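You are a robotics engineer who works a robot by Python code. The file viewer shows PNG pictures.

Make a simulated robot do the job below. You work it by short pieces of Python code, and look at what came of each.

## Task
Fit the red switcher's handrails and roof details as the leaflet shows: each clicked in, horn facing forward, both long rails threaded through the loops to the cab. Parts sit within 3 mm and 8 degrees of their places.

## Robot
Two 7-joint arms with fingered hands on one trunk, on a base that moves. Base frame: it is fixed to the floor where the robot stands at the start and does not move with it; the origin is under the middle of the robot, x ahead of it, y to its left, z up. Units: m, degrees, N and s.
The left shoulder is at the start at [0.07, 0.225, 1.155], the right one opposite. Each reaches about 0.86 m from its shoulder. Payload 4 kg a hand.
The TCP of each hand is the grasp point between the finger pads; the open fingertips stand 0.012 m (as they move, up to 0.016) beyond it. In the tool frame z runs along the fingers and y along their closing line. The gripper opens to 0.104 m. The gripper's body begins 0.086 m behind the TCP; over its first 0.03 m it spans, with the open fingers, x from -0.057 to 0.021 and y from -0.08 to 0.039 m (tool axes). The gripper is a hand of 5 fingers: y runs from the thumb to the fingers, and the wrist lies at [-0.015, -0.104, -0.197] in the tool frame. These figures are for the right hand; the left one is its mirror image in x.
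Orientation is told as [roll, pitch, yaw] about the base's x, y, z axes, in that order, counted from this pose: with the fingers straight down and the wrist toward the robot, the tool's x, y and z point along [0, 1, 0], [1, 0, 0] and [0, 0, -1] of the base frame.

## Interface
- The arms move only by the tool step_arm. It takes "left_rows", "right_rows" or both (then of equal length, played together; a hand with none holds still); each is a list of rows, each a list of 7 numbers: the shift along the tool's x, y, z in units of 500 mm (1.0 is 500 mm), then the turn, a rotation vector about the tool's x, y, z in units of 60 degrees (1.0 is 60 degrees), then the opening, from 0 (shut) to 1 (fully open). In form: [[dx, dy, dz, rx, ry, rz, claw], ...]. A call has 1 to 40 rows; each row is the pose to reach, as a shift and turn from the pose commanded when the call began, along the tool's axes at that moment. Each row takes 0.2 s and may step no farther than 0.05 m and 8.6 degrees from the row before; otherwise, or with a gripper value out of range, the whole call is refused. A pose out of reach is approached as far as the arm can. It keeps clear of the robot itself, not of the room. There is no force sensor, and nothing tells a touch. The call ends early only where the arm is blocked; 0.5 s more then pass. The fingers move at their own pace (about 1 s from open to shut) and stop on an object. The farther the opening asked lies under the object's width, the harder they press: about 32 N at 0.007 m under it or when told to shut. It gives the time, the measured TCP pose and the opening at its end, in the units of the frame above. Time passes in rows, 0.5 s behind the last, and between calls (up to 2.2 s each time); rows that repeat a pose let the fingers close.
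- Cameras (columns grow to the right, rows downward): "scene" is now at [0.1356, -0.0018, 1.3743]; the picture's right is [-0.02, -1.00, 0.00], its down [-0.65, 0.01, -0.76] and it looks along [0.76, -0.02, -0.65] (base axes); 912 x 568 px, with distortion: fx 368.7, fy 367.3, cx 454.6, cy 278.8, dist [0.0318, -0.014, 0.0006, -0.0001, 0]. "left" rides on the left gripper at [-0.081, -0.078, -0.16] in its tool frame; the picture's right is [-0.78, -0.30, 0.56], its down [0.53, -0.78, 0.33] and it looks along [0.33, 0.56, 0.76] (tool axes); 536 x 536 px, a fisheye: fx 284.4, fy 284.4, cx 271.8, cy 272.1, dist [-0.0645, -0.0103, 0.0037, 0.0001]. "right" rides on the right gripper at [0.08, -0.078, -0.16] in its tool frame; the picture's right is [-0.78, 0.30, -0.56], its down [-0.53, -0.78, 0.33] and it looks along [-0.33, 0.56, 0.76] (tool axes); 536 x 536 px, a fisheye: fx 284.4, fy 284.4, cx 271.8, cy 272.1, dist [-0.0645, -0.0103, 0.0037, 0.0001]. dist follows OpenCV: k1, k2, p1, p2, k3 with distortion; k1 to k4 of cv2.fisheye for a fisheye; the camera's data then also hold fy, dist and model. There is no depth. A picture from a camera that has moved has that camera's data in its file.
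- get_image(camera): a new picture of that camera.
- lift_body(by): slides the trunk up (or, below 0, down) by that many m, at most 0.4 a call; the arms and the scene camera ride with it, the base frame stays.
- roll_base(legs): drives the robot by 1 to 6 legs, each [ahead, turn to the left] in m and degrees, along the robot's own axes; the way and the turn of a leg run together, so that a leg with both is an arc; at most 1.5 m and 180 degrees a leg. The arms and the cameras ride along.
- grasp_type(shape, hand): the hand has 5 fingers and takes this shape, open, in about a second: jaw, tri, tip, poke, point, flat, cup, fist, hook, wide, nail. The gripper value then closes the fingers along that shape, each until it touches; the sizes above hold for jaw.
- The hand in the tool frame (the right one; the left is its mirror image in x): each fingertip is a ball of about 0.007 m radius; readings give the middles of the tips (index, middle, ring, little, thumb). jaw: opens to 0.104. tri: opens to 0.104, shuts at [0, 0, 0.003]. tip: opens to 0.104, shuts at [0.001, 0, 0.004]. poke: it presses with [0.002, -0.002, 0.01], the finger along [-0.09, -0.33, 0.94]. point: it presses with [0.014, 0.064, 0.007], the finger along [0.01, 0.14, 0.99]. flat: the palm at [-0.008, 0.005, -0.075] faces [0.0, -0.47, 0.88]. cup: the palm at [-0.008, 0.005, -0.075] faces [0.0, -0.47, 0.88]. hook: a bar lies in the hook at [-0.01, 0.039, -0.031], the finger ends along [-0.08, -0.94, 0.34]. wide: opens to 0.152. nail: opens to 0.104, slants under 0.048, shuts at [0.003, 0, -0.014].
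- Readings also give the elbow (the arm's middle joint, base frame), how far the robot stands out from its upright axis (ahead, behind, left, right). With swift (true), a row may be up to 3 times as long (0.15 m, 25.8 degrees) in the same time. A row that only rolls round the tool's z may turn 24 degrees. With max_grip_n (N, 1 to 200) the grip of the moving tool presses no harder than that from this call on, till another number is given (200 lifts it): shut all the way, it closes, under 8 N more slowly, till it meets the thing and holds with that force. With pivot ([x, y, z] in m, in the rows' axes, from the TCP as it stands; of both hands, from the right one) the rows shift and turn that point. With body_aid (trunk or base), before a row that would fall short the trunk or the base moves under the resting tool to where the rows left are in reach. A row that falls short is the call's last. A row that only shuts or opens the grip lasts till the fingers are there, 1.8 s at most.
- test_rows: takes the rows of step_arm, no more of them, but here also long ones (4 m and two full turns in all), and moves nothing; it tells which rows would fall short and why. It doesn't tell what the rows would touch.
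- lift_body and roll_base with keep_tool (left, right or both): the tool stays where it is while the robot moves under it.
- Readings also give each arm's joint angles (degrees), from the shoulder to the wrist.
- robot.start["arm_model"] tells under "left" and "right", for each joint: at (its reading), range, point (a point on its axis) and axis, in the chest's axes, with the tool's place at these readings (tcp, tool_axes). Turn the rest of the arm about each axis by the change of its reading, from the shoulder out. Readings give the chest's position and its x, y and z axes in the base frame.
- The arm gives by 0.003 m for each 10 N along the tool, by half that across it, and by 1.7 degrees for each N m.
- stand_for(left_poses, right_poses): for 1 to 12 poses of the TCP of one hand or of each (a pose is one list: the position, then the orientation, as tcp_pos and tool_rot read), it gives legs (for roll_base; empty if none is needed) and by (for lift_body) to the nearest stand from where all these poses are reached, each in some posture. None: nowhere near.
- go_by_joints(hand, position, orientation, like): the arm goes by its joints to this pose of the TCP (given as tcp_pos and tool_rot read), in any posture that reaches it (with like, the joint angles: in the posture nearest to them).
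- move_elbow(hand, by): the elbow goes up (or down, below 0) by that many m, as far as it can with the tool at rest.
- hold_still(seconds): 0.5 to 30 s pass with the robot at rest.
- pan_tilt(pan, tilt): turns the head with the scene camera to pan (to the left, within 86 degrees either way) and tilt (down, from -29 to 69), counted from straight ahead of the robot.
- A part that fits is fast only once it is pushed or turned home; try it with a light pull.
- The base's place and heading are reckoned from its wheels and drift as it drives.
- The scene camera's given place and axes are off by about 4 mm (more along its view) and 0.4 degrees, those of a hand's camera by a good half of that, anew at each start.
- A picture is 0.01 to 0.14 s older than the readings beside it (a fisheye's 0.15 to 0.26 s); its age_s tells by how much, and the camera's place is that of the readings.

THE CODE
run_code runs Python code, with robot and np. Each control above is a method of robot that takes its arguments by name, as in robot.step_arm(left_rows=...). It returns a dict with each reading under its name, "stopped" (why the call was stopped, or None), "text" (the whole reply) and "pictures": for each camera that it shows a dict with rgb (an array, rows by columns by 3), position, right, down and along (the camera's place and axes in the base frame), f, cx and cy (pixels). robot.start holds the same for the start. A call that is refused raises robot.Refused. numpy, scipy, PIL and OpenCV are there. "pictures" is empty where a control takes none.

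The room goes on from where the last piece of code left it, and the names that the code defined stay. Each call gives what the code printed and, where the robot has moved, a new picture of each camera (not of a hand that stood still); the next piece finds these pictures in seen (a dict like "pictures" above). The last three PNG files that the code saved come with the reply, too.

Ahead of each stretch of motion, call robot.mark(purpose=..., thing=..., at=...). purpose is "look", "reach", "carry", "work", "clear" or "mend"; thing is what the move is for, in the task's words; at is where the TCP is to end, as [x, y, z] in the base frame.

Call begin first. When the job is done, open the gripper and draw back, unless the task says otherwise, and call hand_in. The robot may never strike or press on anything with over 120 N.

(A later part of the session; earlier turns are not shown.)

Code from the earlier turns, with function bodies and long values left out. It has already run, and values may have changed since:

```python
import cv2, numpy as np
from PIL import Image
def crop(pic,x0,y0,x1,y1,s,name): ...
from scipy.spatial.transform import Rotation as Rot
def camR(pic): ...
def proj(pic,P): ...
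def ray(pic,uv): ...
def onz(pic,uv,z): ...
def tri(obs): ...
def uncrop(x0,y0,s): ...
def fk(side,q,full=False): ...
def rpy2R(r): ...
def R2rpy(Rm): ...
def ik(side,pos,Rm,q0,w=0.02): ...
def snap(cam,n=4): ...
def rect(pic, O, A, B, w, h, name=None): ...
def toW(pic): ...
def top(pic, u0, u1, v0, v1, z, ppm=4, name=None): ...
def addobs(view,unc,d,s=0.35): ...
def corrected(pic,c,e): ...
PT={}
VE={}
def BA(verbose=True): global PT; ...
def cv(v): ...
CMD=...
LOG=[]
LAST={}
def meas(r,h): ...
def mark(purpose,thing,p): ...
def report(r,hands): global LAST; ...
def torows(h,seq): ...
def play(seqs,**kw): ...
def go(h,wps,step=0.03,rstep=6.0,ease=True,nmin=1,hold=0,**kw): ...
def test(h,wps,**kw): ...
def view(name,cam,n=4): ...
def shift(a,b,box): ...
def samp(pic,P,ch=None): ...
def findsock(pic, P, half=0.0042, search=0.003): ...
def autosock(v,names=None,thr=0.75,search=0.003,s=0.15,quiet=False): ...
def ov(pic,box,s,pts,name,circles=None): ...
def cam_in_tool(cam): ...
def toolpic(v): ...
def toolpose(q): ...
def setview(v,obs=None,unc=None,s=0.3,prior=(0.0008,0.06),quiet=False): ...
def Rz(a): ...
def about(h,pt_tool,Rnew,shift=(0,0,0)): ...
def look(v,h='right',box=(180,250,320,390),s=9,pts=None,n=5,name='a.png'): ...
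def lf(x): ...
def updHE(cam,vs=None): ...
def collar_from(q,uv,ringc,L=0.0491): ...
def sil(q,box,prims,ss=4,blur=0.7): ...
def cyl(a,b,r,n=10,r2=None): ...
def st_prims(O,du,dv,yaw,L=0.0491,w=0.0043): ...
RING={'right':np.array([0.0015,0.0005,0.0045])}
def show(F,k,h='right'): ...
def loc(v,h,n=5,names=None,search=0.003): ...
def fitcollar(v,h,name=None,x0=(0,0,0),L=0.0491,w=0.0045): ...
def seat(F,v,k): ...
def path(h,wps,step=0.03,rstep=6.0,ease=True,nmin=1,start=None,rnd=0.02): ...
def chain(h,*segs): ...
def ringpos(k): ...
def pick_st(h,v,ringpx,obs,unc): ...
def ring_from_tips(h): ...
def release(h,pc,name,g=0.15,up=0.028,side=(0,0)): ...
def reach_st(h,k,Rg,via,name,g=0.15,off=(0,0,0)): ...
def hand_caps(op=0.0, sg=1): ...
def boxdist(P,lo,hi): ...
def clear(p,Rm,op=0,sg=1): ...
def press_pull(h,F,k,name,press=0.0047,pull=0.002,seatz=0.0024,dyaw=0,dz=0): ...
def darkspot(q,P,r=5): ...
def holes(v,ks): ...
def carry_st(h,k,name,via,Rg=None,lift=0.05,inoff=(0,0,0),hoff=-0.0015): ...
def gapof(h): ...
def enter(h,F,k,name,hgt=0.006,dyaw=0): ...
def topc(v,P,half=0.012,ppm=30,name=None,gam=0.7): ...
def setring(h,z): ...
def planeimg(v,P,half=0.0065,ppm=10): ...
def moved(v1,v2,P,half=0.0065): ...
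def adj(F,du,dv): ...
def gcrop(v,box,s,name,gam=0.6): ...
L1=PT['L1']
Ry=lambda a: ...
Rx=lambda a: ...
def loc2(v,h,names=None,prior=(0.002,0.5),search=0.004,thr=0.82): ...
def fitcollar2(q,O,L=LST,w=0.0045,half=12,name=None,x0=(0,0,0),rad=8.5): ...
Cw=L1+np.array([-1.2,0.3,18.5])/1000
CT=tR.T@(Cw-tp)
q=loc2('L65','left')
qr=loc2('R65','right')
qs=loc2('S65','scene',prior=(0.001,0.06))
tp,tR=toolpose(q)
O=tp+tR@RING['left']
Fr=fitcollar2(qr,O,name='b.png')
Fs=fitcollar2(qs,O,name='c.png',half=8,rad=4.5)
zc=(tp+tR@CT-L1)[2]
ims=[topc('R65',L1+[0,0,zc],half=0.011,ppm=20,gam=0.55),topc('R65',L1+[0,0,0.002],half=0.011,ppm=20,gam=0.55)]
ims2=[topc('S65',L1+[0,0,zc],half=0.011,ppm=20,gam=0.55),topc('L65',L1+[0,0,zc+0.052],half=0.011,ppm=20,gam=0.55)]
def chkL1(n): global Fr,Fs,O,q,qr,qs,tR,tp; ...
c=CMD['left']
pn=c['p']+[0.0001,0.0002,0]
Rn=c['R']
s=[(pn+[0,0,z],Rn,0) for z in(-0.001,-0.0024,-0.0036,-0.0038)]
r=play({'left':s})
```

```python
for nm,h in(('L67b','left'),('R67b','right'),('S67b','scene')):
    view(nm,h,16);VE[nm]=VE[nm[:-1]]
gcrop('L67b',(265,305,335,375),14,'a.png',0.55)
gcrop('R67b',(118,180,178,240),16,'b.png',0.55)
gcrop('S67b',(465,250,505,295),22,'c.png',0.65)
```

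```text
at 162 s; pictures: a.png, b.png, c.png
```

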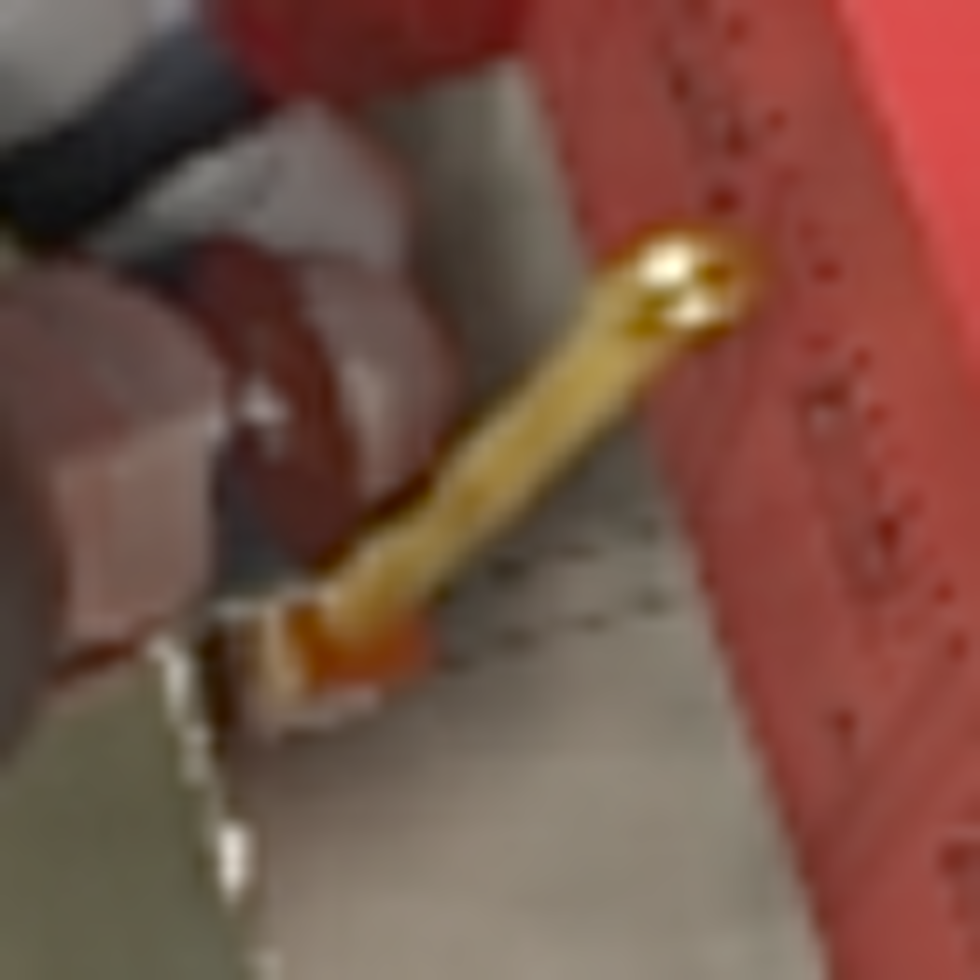

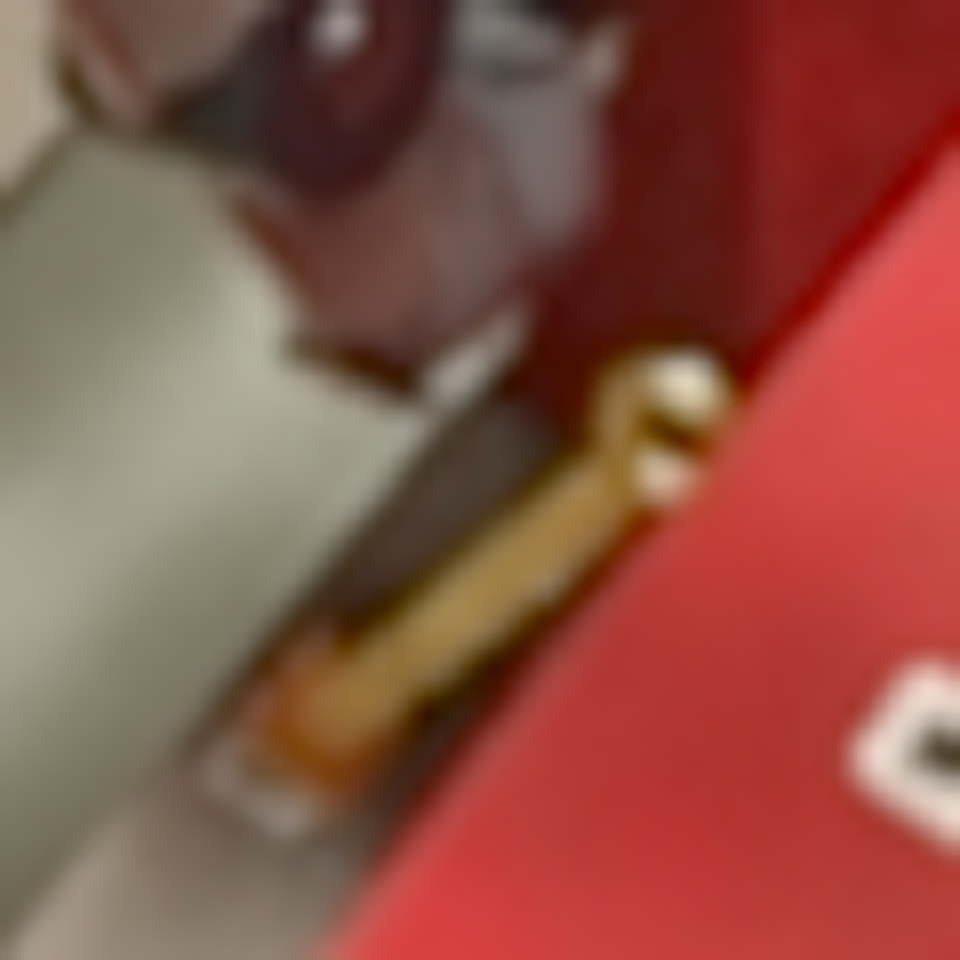

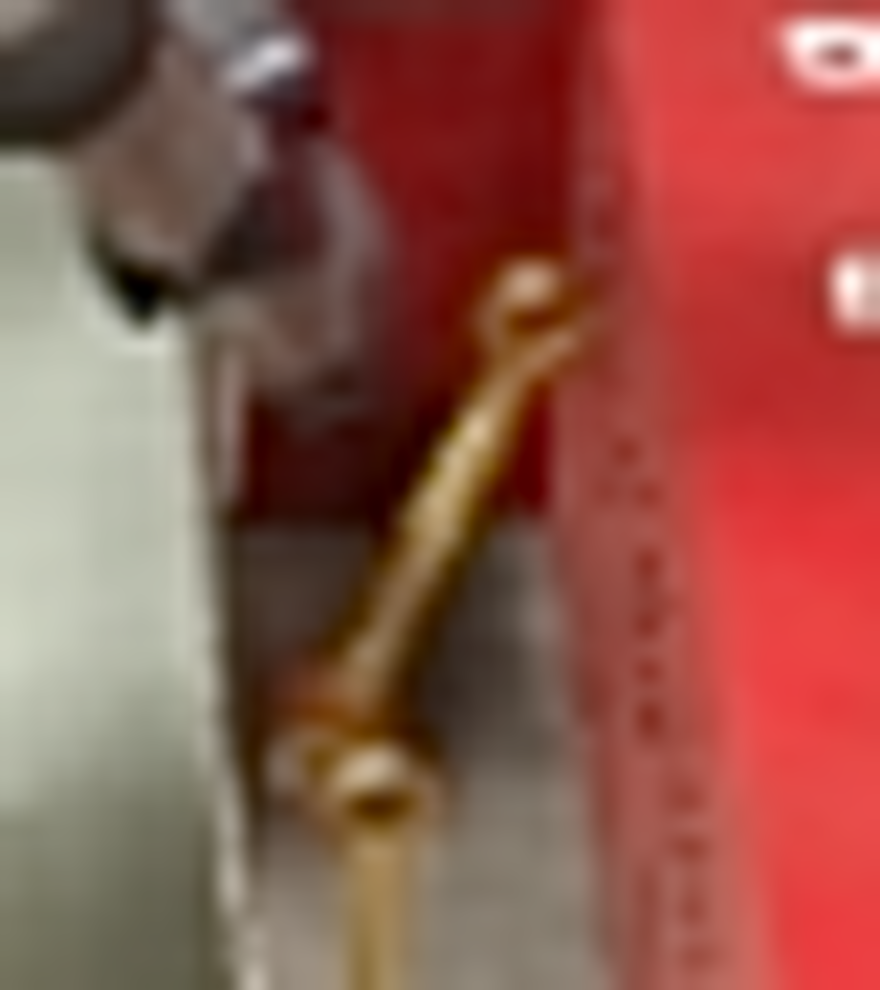

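```python
ql,qr,qs=cv('L67b'),cv('R67b'),cv('S67b');ul,ur,us=uncrop(265,305,14),uncrop(118,180,16),uncrop(465,250,22)
Pr,e=tri([(ql,ul(672,290)),(qr,ur(665,425)),(qs,us(532,320))]);print('ring',(Pr-L1)*1000,e)
Pc,e=tri([(ql,ul(348,632)),(qr,ur(328,712)),(qs,us(352,705))]);print('collar',(Pc-L1)*1000,e)
d=(Pc-Pr);print(np.linalg.norm(d)*1000,d/np.linalg.norm(d));d/=np.linalg.norm(d)
print('tip (59.8 from ring)',(Pr+d*0.0598-L1)*1000,'axis at deck',(Pr+d*(L1[2]-Pr[2])/d[2]-L1)*1000)
# the seated neighbour for comparison
for k in ('L2','L3'):
    print(k,[proj(x,PT[k]+[0,0,0.0495])[0].round(1) for x in(ql,qr,qs)])
print('L1 socket in pictures',[ (proj(x,L1)[0]-o+0.5)*s_-0.5 for x,o,s_ in((ql,[265,305],14),(qr,[118,180],16),(qs,[465,250],22))])
```

```text
ring [  0.1977 -17.6642  52.3896] [array([-0.2,  0. ]), array([-0. ,  0.1]), array([ 0. , -0.1])]
collar [-0.636  -2.7963  8.7847] [array([ 0.5, -0.6]), array([-0.4,  0.7]), array([-0.3, -0.2])]
46.07746152741671 [-0.0181  0.3227 -0.9463]
tip (59.8 from ring) [-0.8843  1.6316 -4.2015] axis at deck [-0.8039  0.199   0.    ]
L2 [array([313. , 414.5]), array([105. , 245.9]), array([481.9, 286. ])]
L3 [array([336.4, 489.5]), array([ 65.4, 306.9]), array([484.6, 309.5])]
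L1 socket in pictures [array([302.8656, 664.577 ]), array([273.8815, 767.0097]), array([311.2197, 768.6752])]
at 162 s; pictures: none, as the robot has not moved
```

```python
print([(R2rpy(l[2]).round(0),(l[1]*1000).round(0)) for l in LOG if l[0]=='left' and l[1][2]<0.94 and l[1][1]<-0.3][:9:3])
cl=np.array([-0.0019,0.0127,0.0]);cl/=np.linalg.norm(cl)
PIN=np.array([-0.0011,-0.001,0.0045])
for roll in(-15,-22,-30,-38):
  for pitch in(-14,-10,-6,-2):
    best=min(np.arange(-10,20,0.5),key=lambda y:abs((rpy2R((roll,pitch,y))@cl)[1]+0.09))
    Rm=rpy2R((roll,pitch,best));p=Pr-Rm@PIN
    print(roll,pitch,best,'slope',np.degrees((Rm@cl)[2]).round(1),clear(p,Rm,0.006,-1))
```

```text
[(array([-10.,  -3.,   2.]), array([ 612., -316.,  932.])), (array([-10.,  -3.,   5.]), array([ 671., -318.,  934.])), (array([-10.,  -2.,   7.]), array([ 736., -317.,  933.]))]
-15 -14 3.0 slope 15.8 {'cab': 9.6, 'roof': 6.1, 'roof2': 7.4, 'hood': 0.1}
-15 -10 3.0 slope 12.0 {'cab': 6.7, 'roof': 3.1, 'roof2': 5.0, 'hood': 0.1}
-15 -6 3.0 slope 8.1 {'cab': 4.0, 'roof': 0.0, 'roof2': 2.6, 'hood': 0.1}
-15 -2 3.0 slope 4.2 {'cab': 0.8, 'roof': -3.4, 'roof2': 0.8, 'hood': 0.1}
-22 -14 3.0 slope 16.8 {'cab': 9.6, 'roof': 6.3, 'roof2': 9.8, 'hood': 0.3}
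-22 -10 3.0 slope 13.0 {'cab': 6.8, 'roof': 3.2, 'roof2': 8.2, 'hood': 0.3}
-22 -6 3.0 slope 9.1 {'cab': 4.1, 'roof': 0.2, 'roof2': 6.5, 'hood': 0.3}
-22 -2 2.5 slope 5.2 {'cab': 0.9, 'roof': -3.3, 'roof2': 5.3, 'hood': 0.3}
-30 -14 2.5 slope 17.8 {'cab': 9.3, 'roof': 6.1, 'roof2': 13.1, 'hood': 0.5}
-30 -10 2.5 slope 14.0 {'cab': 6.6, 'roof': 3.4, 'roof2': 12.1, 'hood': 0.5}
-30 -6 2.0 slope 10.1 {'cab': 3.9, 'roof': -0.1, 'roof2': 11.1, 'hood': 0.5}
-30 -2 2.0 slope 6.2 {'cab': 0.9, 'roof': -3.5, 'roof2': 10.7, 'hood': 0.5}
-38 -14 1.5 slope 18.8 {'cab': 8.5, 'roof': 5.9, 'roof2': 16.6, 'hood': 0.6}
-38 -10 1.5 slope 15.0 {'cab': 6.0, 'roof': 2.8, 'roof2': 16.0, 'hood': 0.7}
-38 -6 1.5 slope 11.1 {'cab': 3.6, 'roof': 0.0, 'roof2': 15.8, 'hood': 0.7}
-38 -2 1.5 slope 7.2 {'cab': 1.1, 'roof': -2.9, 'roof2': 16.1, 'hood': 0.7}
at 162 s; pictures: none, as the robot has not moved
```

```python
Rg=rpy2R((-20,-10,4));off=np.array([-0.0005,0.0012,0.0007])   # typical tool-cmd
tg=Pr-Rg@PIN-off+[0,0.0015,0];c=CMD['left']
w1=c['p']+[-0.003,0.001,0]
s=chain('left',([(w1,rpy2R((-27,-5,3.2)),0.12)],dict(rstep=5,ease=False,nmin=3)),([(tg,Rg,0.12)],dict(step=0.006,rstep=4)));s+=[s[-1]]
for p,Rm,g in s: print((p*1000).round(1),R2rpy(Rm).round(1),clear(p,Rm,0.006,-1))
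mark('mend','near stanchion by the cab: grip its loop again',tg)
r=play({'left':s});print(r['left_fingertips'][0],r['left_fingertips'][4],gapof('left'))
ql=loc2('L68','left');qr=loc2('R68','right');qs=loc2('S68','scene',prior=(0.001,0.06))
tp,tR=toolpose(ql);print('tool-cmd',(tp-CMD['left']['p'])*1000,'ring in tool',tR.T@(Pr-tp)*1000)
tips=[tp+tR@np.array(t) for t in LAST['left_fingertips']]
for v,box,sc,nm in(('L68',(255,295,335,375),12,'a.png'),('R68',(118,165,188,240),13,'b.png'),('S68',(465,245,510,295),19,'c.png')):
    qq=dict(cv(v));qq['rgb']=(255*(qq['f32']/255)**0.55).astype(np.uint8);ov(qq,box,sc,{'ring':Pr,'pinch':tp+tR@PIN},nm,[(tips[0],0.0063),(tips[4],0.0075)])
```

```text
[ 797.3 -315.8  933.4] [-31.2   0.7   2.8] {'cab': 5.4, 'roof': 4.9, 'roof2': 28.2, 'hood': 18.7}
[ 796.3 -315.5  933.4] [-29.1  -2.1   3.1] {'cab': 6.4, 'roof': 3.9, 'roof2': 27.2, 'hood': 19.1}
[ 795.3 -315.2  933.4] [-27.   -5.    3.2] {'cab': 7.6, 'roof': 3.9, 'roof2': 26.4, 'hood': 19.5}
[ 795.2 -317.7  933.4] [-26.1  -5.7   3.3] {'cab': 6.0, 'roof': 2.1, 'roof2': 23.6, 'hood': 16.9}
[ 795.1 -322.2  933.2] [-24.4  -6.8   3.6] {'cab': 4.5, 'roof': 0.7, 'roof2': 18.8, 'hood': 12.5}
[ 794.9 -327.4  933. ] [-22.6  -8.2   3.8] {'cab': 5.1, 'roof': 1.6, 'roof2': 13.6, 'hood': 7.4}
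[ 794.7 -331.9  932.9] [-20.9  -9.3   3.9] {'cab': 6.0, 'roof': 2.4, 'roof2': 9.5, 'hood': 3.0}
[ 794.6 -334.5  932.8] [-20. -10.   4.] {'cab': 6.5, 'roof': 2.9, 'roof2': 7.5, 'hood': 0.4}
[ 794.6 -334.5  932.8] [-20. -10.   4.] {'cab': 6.5, 'roof': 2.9, 'roof2': 7.5, 'hood': 0.4}
left cmd [ 794.6 -334.5  932.8] [-20. -10.   4.] err [-0.3  0.7  0.1] [0.1  0.01 0.02] w 0.0107 t 164.5
[-0.0003, 0.0129, 0.0036] [-0.0004, -0.0137, 0.0029] 0.0266093968364561
L68 n 8 rms 0.03 [-0.02  0.04  0.03] [1.1 1.1 0.3]
R68 n 11 rms 0.05 [ 0.02  0.13 -0.03] [ 0.7  0.3 -1. ]
S68 n 14 rms 0.08 [-0.    0.01 -0.01] [0.  0.2 0. ]
tool-cmd [-0.9408  0.9951  0.8056] ring in tool [-2.2913 -0.6624  5.1066]
at 164 s; pictures: scene, left, a.png, b.png, c.png
```

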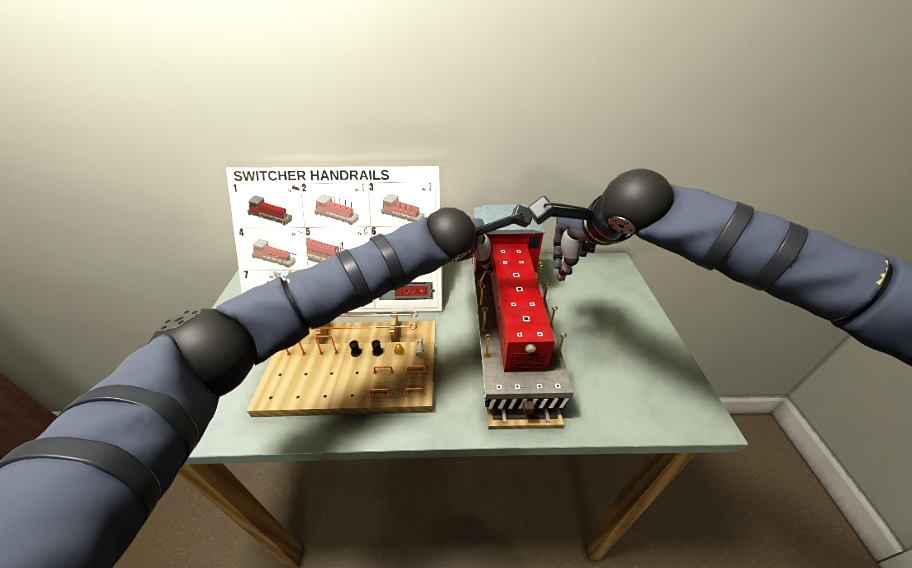

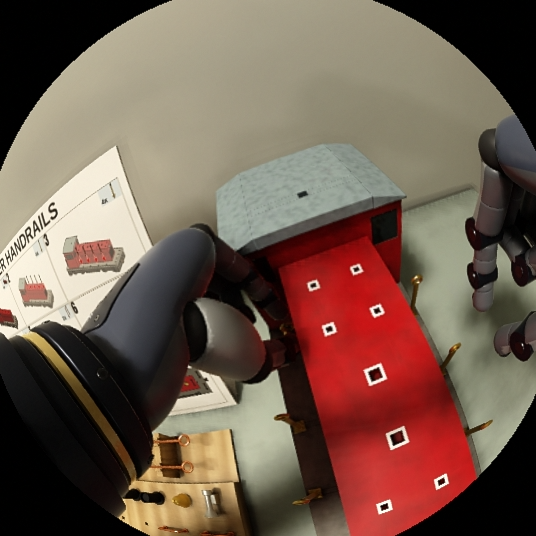

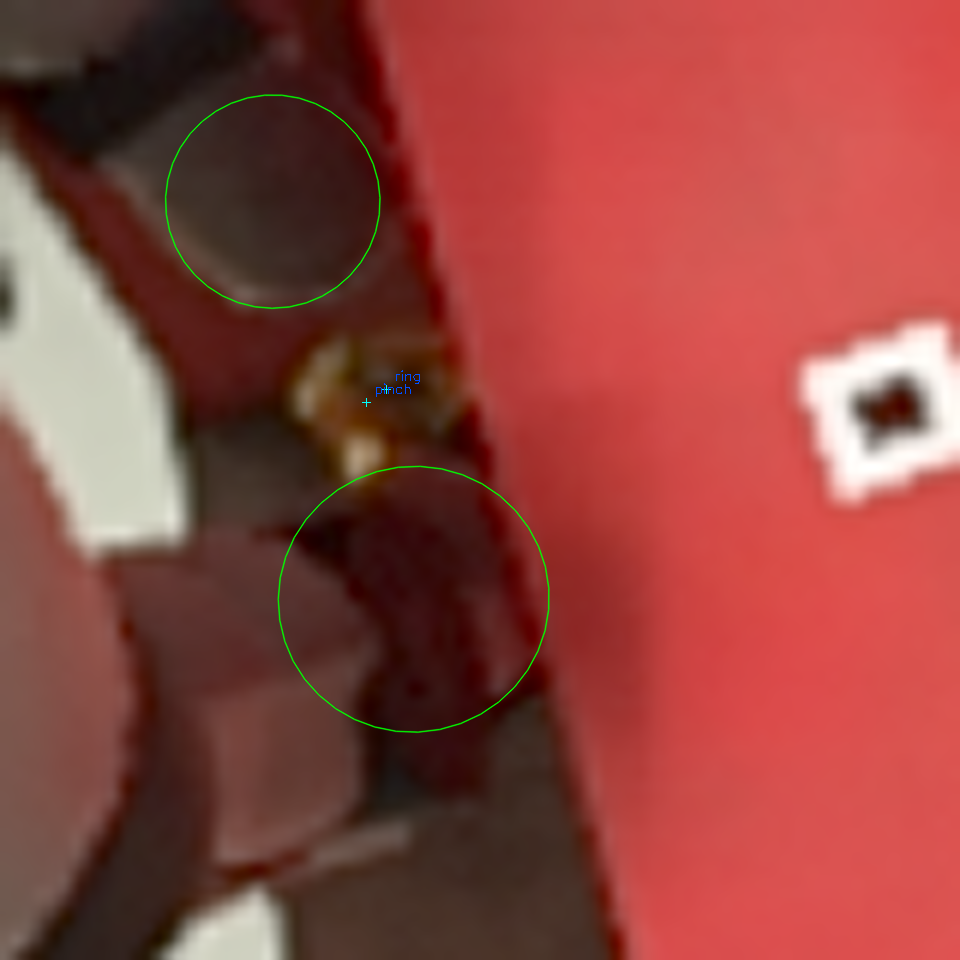

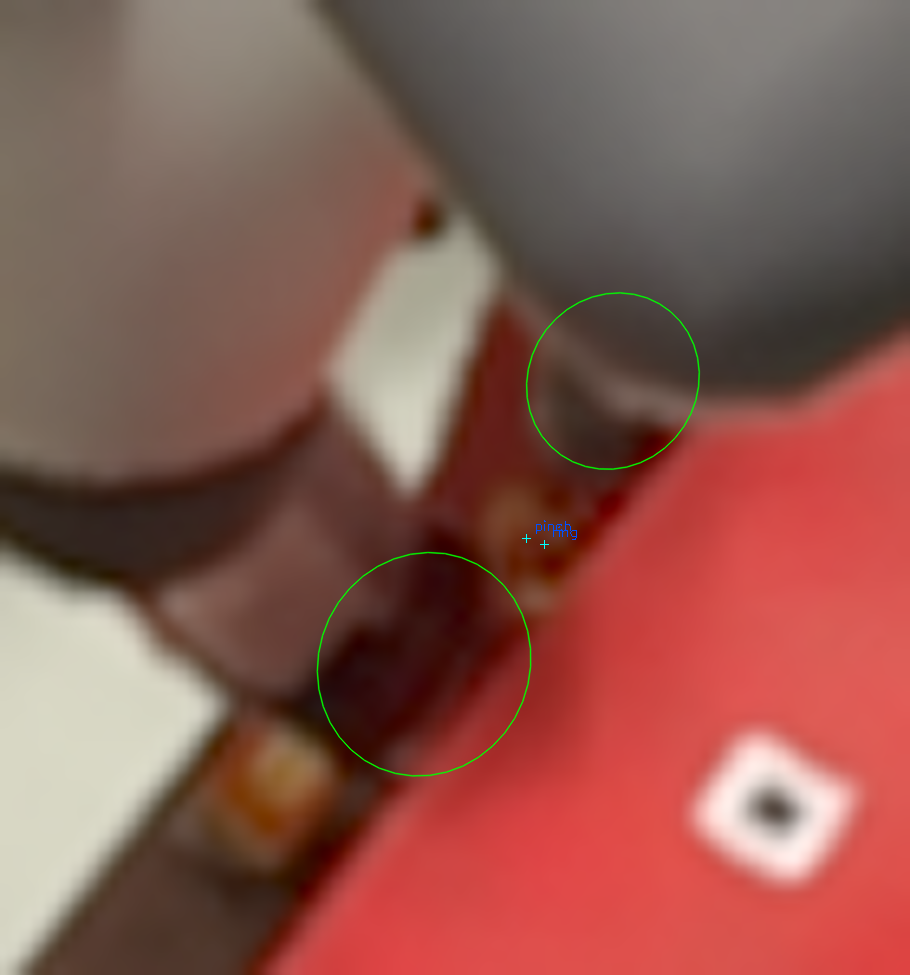

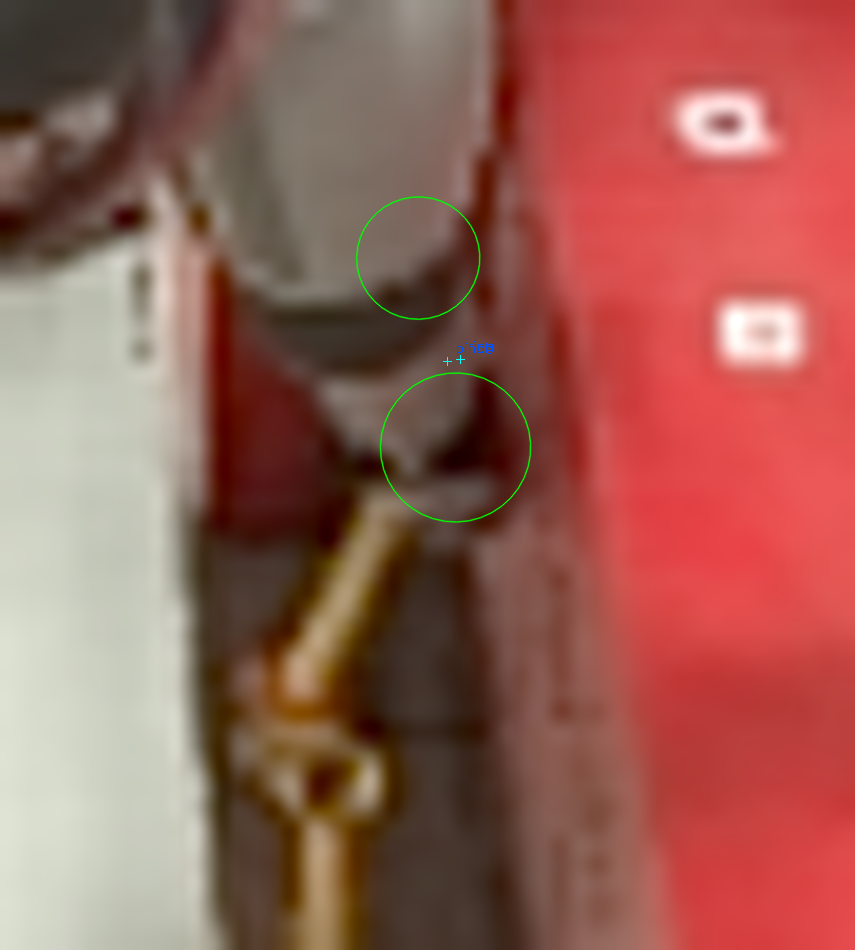

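```python
c=CMD['left'];p=c['p']+[0.0003,-0.0014,-0.0002]
mark('mend','near stanchion by the cab: grip its loop again',p)
r=play({'left':[(p,c['R'],c['g']),(p,c['R'],c['g']),(p,c['R'],0.0),(p,c['R'],0.0)]},max_grip_n=4);print(r['left_fingertips'][0],r['left_fingertips'][4],gapof('left'))
def pics3(n,pts={},boxes=((255,295,335,375),(118,165,188,240),(465,245,510,295)),circ=True):
    global ql,qr,qs,tp,tR
    ql=loc2('L%d'%n,'left');qr=loc2('R%d'%n,'right');qs=loc2('S%d'%n,'scene',prior=(0.001,0.06))
    tp,tR=toolpose(ql);print('tool-cmd',((tp-CMD['left']['p'])*1000).round(2))
    tips=[tp+tR@np.array(t) for t in LAST['left_fingertips']];mid=(tips[0]+tips[4])/2;print('pinch-L1',((mid-L1)*1000).round(1))
    for v,box,nm in zip(('L%d'%n,'R%d'%n,'S%d'%n),boxes,('a.png','b.png','c.png')):
        sc=int(960/max(box[2]-box[0],box[3]-box[1]))
        qq=dict(cv(v));qq['rgb']=(255*(qq['f32']/255)**0.55).astype(np.uint8);ov(qq,box,sc,dict(pts,pinch=mid),nm,[(tips[0],0.0063),(tips[4],0.0075)] if circ else None)
pics3(69,{'ring':Pr,'collar':Pc})
```

```text
left cmd [ 794.9 -335.9  932.6] [-20. -10.   4.] err [-1.1 -0.4 -0.5] [ 0.09  0.11 -0.08] w 0.0 t 166.5
[-0.001, 0.0085, 0.0044] [0.0007, -0.006, 0.0029] 0.014676171162806735
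L69 n 8 rms 0.05 [-0.04  0.04  0.03] [ 0.5  0.3 -0.7]
R69 n 11 rms 0.04 [-0.01  0.1  -0.03] [ 1.3 -0.3 -1.6]
S69 n 13 rms 0.08 [-0.    0.   -0.01] [ 0.2  0.1 -0. ]
tool-cmd [-0.63  0.76  0.18]
pinch-L1 [  2.4 -16.7  52.5]
at 166 s; pictures: scene, left, a.png, b.png, c.png
```

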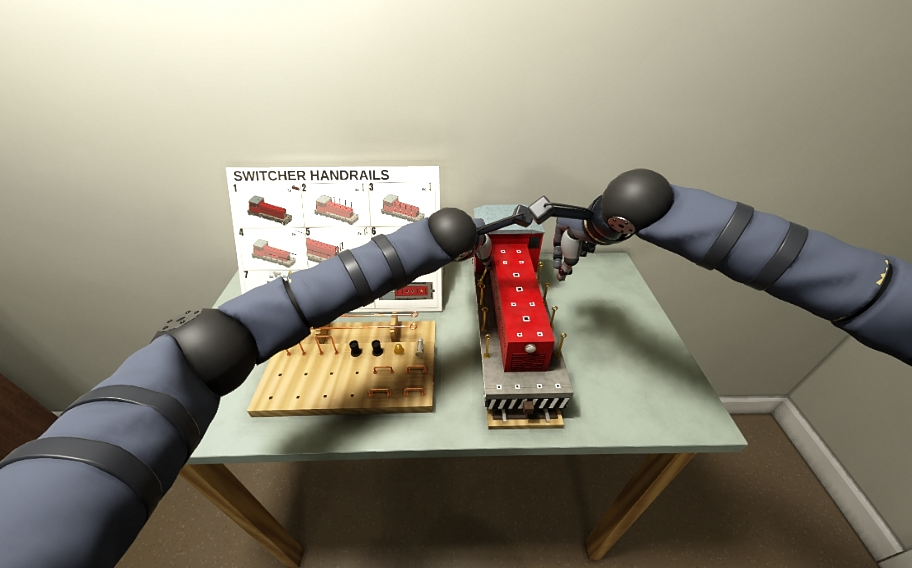

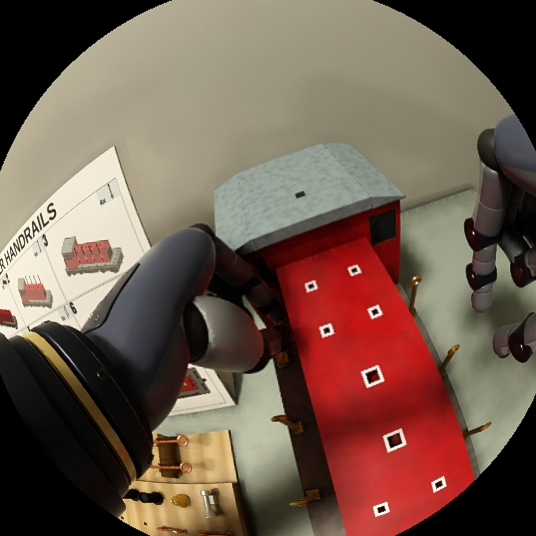

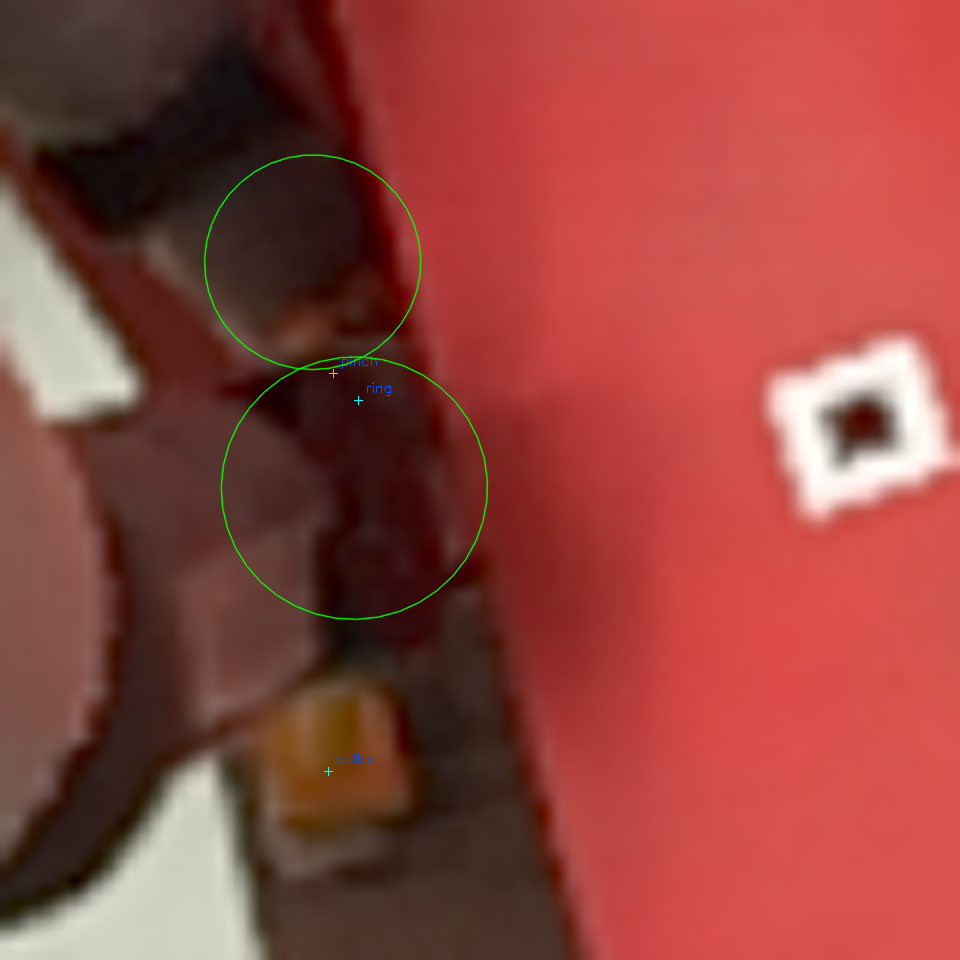

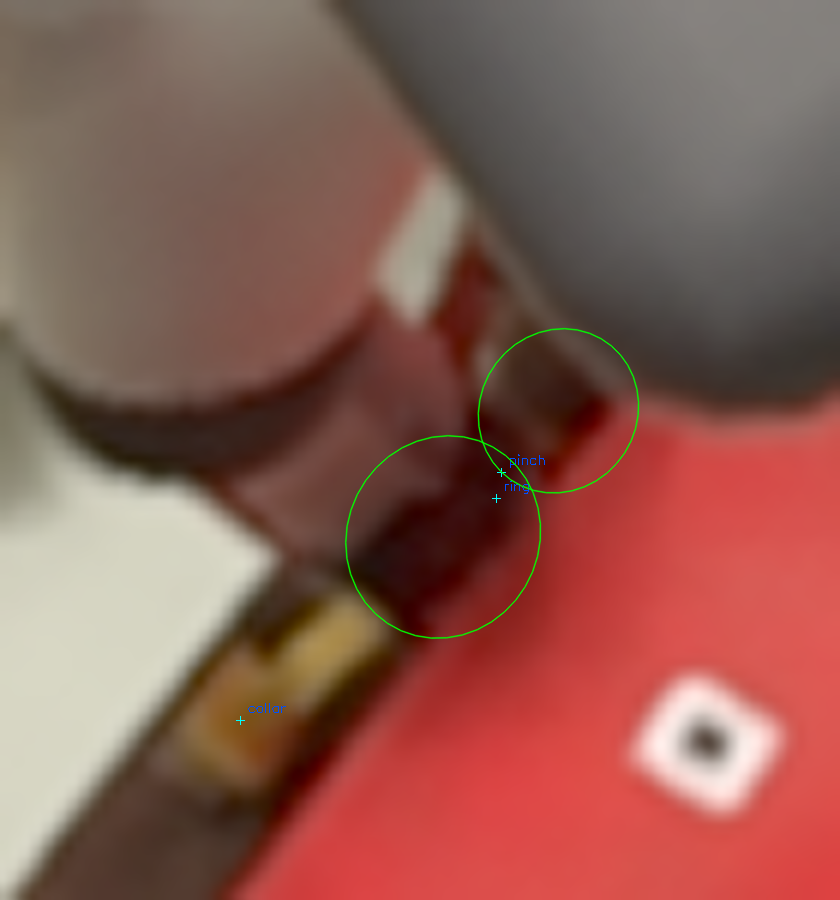

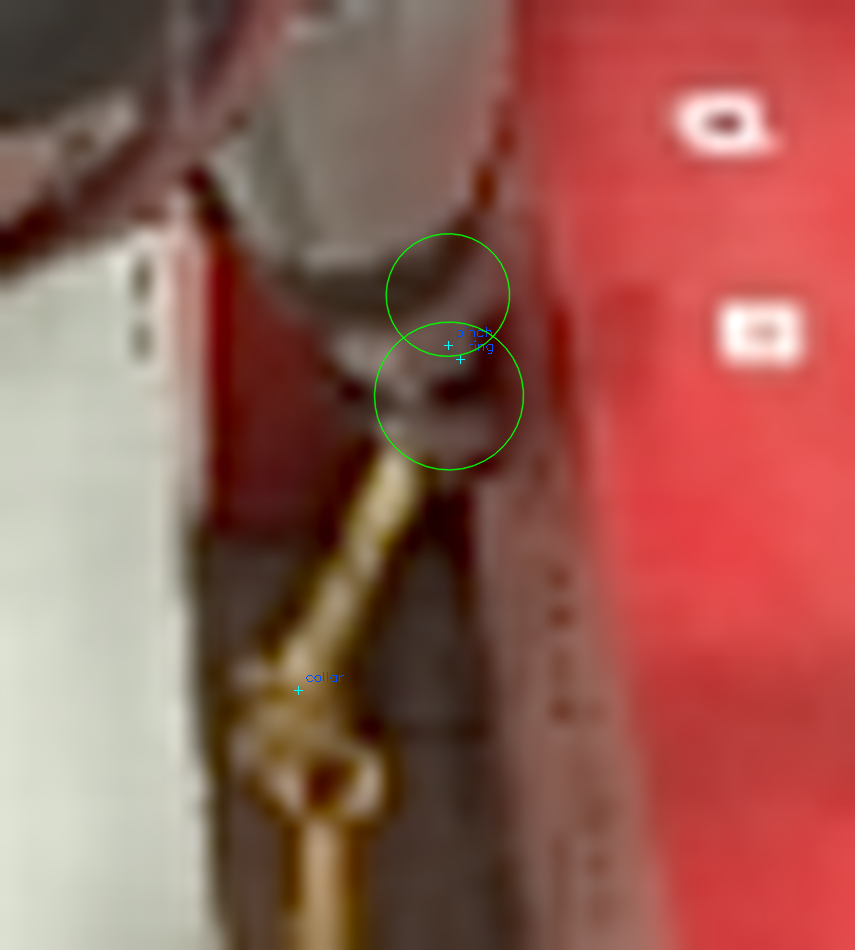

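```python
RING['left']=np.array([-0.0007,0.00125,0.004]);c=CMD['left'];off=tp-c['p'];O0=tp+tR@RING['left'];print((O0-L1)*1000)
R0=c['R'];R1=rpy2R((-32,2.0,3.0));print('closing',R1@np.array([-0.117,0.988,0.1]))
s=[];piv=L1+[0,0,-0.002];r0=O0-piv;Ln=np.linalg.norm(r0)
for t,dz in((0.12,0),(0.33,-0.0002),(0.6,-0.0004),(0.85,-0.0007),(1,-0.0012),(1,-0.0028),(1,-0.0036)):
    lat=r0[:2]*(1-t);z=np.sqrt(Ln**2-lat@lat)+dz;Rm=R0@Rot.from_rotvec(t*Rot.from_matrix(R0.T@R1).as_rotvec()).as_matrix()
    O=piv+np.r_[lat,z];p=O-Rm@RING['left']-(off*(1-t)+t*np.array([-0.0005,0.001,0.0006]));s.append((p,Rm,0))
    print(((O-L1)*1000).round(1),clear(p,Rm,0.0015,-1))
s+=[s[-1]]
mark('mend','near stanchion by the cab: stand it upright in its socket',s[-1][0])
r=play({'left':s});print(r['left_fingertips'][0],r['left_fingertips'][4],gapof('left'))
pics3(70,{'L1':L1,'c4':L1+[0,0,0.004]},circ=False)
```

```text
[  2.4697 -17.307   52.3799]
closing [ 0.9932 -0.1004 -0.0573]
[  2.2 -15.2  53. ] {'cab': 5.5, 'roof': 2.0, 'roof2': 8.1, 'hood': 1.1}
[  1.7 -11.6  53.7] {'cab': 4.4, 'roof': 0.6, 'roof2': 12.0, 'hood': 4.7}
[ 1.  -6.9 54.3] {'cab': 3.3, 'roof': -1.0, 'roof2': 17.8, 'hood': 9.4}
[ 0.4 -2.6 54.4] {'cab': 4.6, 'roof': 1.4, 'roof2': 23.6, 'hood': 13.8}
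[ 0.   0.  53.9] {'cab': 6.5, 'roof': 4.6, 'roof2': 27.3, 'hood': 16.4}
[ 0.   0.  52.3] {'cab': 6.5, 'roof': 5.0, 'roof2': 27.9, 'hood': 16.4}
[ 0.   0.  51.5] {'cab': 6.5, 'roof': 5.3, 'roof2': 28.3, 'hood': 16.4}
left cmd [ 793.  -318.   931.1] [-32.   2.   3.] err [-0.4  1.2  0.2] [-0.11  0.09  0.2 ] w 0.0 t 168.3
[-0.0019, 0.0072, 0.0033] [0.0007, -0.006, 0.0029] 0.013459569086712992
L70 n 9 rms 0.03 [-0.01 -0.    0.08] [1.5 1.  0.8]
R70 n 11 rms 0.04 [ 0.01  0.11 -0.04] [ 1.  -0.3 -1.4]
S70 n 12 rms 0.09 [-0.  0. -0.] [ 0.2  0.  -0.1]
tool-cmd [-0.89  1.43  0.87]
pinch-L1 [-1.   1.  52.5]
at 168 s; pictures: scene, left, a.png, b.png, c.png
```

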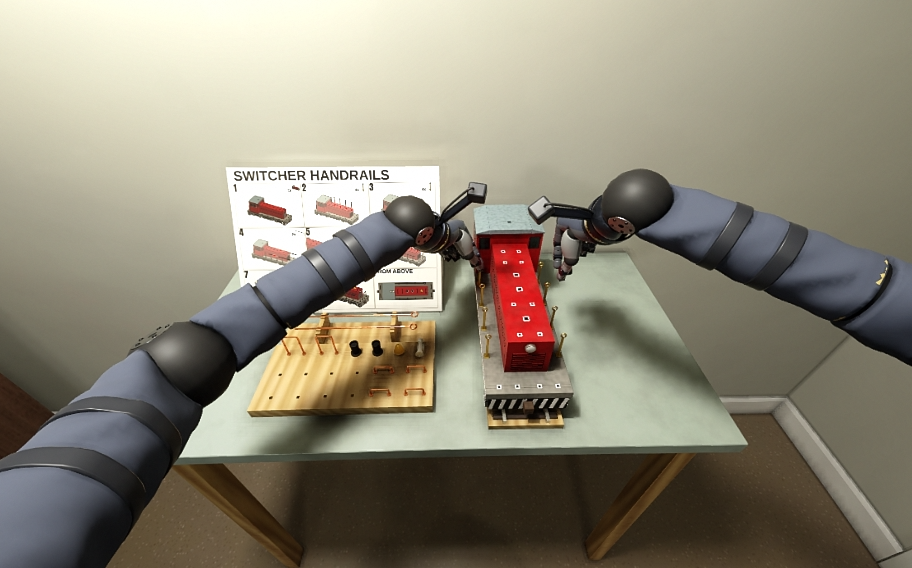

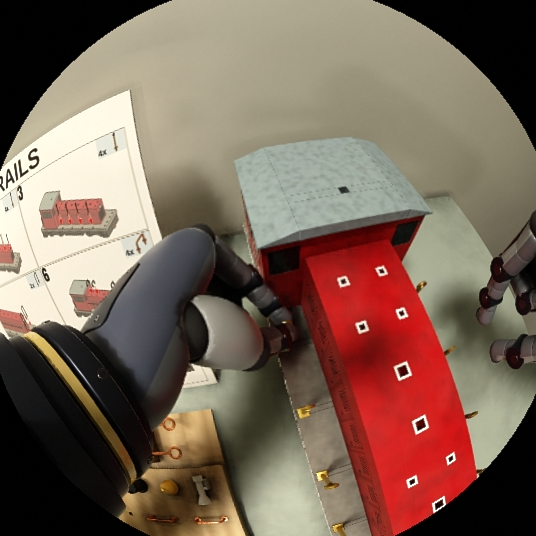

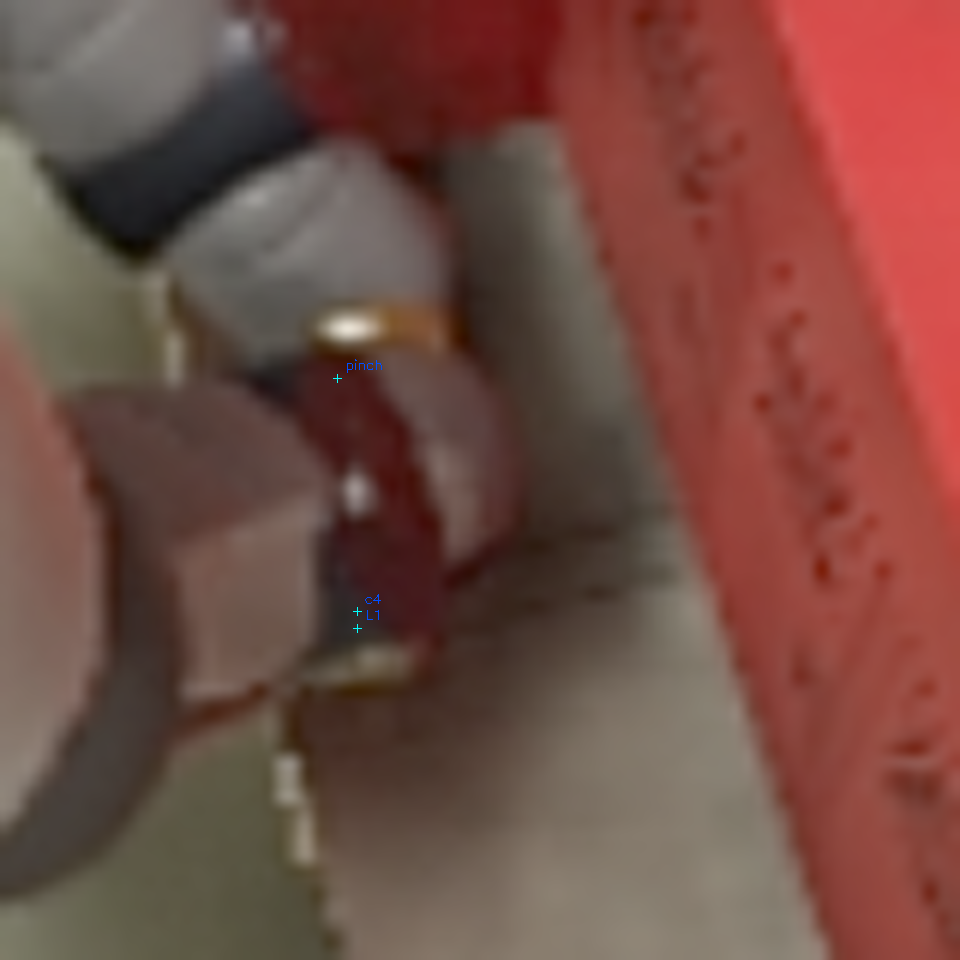

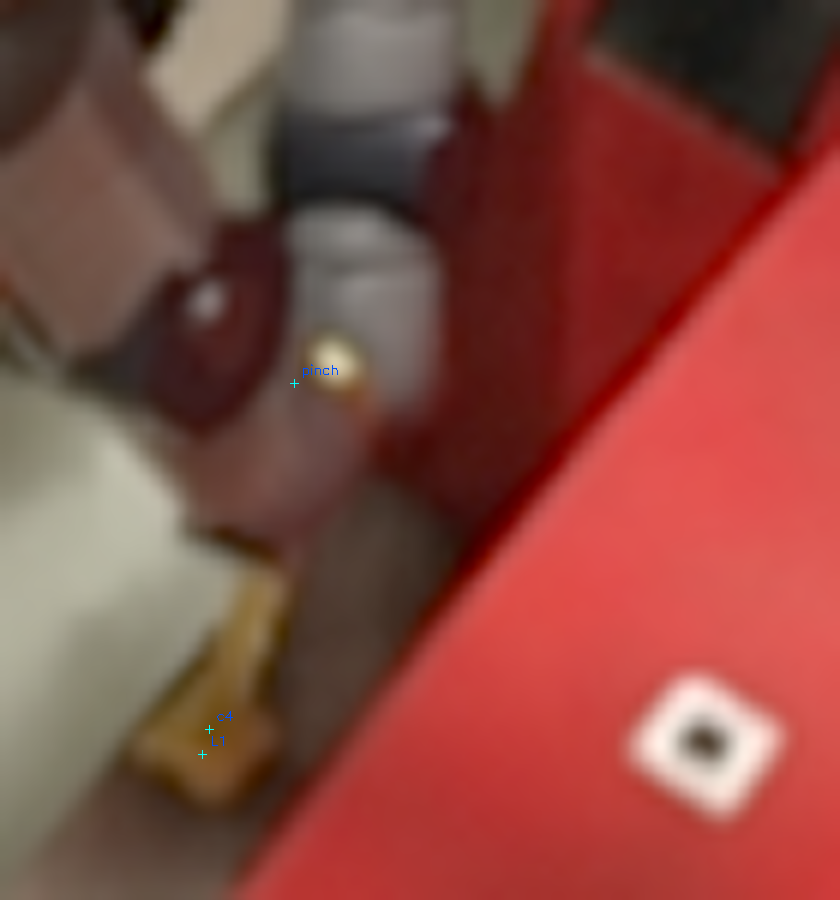

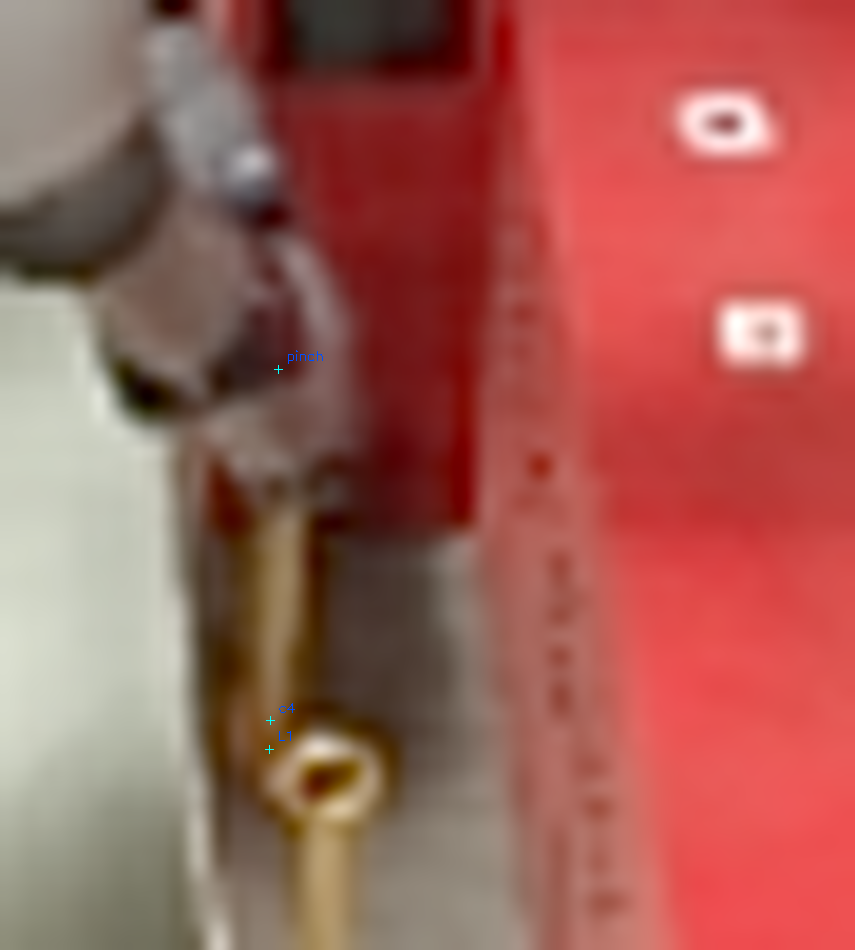

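```python
c=CMD['left'];pc=c['p']+[0.0006,0.0005,-0.0014];Rn=c['R']
mark('work','press home and pull lightly: near stanchion by the cab',pc)
s=[(pc+[0,0,z],Rn,0) for z in(-0.0008,-0.003,-0.0048,-0.0048,-0.001,0.0035,0.0035,0.0035)]
r=play({'left':s});print(r['left_fingertips'][0],r['left_fingertips'][4],gapof('left'))
pics3(71,{'L1':L1,'c4':L1+[0,0,0.004]},circ=False)
ims=[topc('R70',L1+[0,0,0.002],half=0.011,ppm=20,gam=0.55),topc('R71',L1+[0,0,0.002],half=0.011,ppm=20,gam=0.55)]
Image.fromarray(np.concatenate(ims,1)).save('d.png')
```

```text
left cmd [ 793.6 -317.5  933.2] [-32.   2.   3.] err [ 0.   0.1 -1.6] [-0.02  0.3   0.2 ] w 0.0 t 170.3
[-0.0008, 0.0058, 0.004] [0.0007, -0.006, 0.0029] 0.01194571052721436
L71 n 9 rms 0.05 [-0.07  0.01  0.1 ] [ 2.2  2.2 -1.1]
R71 n 11 rms 0.05 [ 0.02  0.15 -0.05] [ 0.7 -0.  -1.3]
S71 n 12 rms 0.09 [-0.    0.   -0.01] [ 0.1  0.1 -0. ]
tool-cmd [-0.72  1.23 -0.95]
pinch-L1 [-1.   1.5 52.2]
at 170 s; pictures: scene, b.png, c.png, d.png
```

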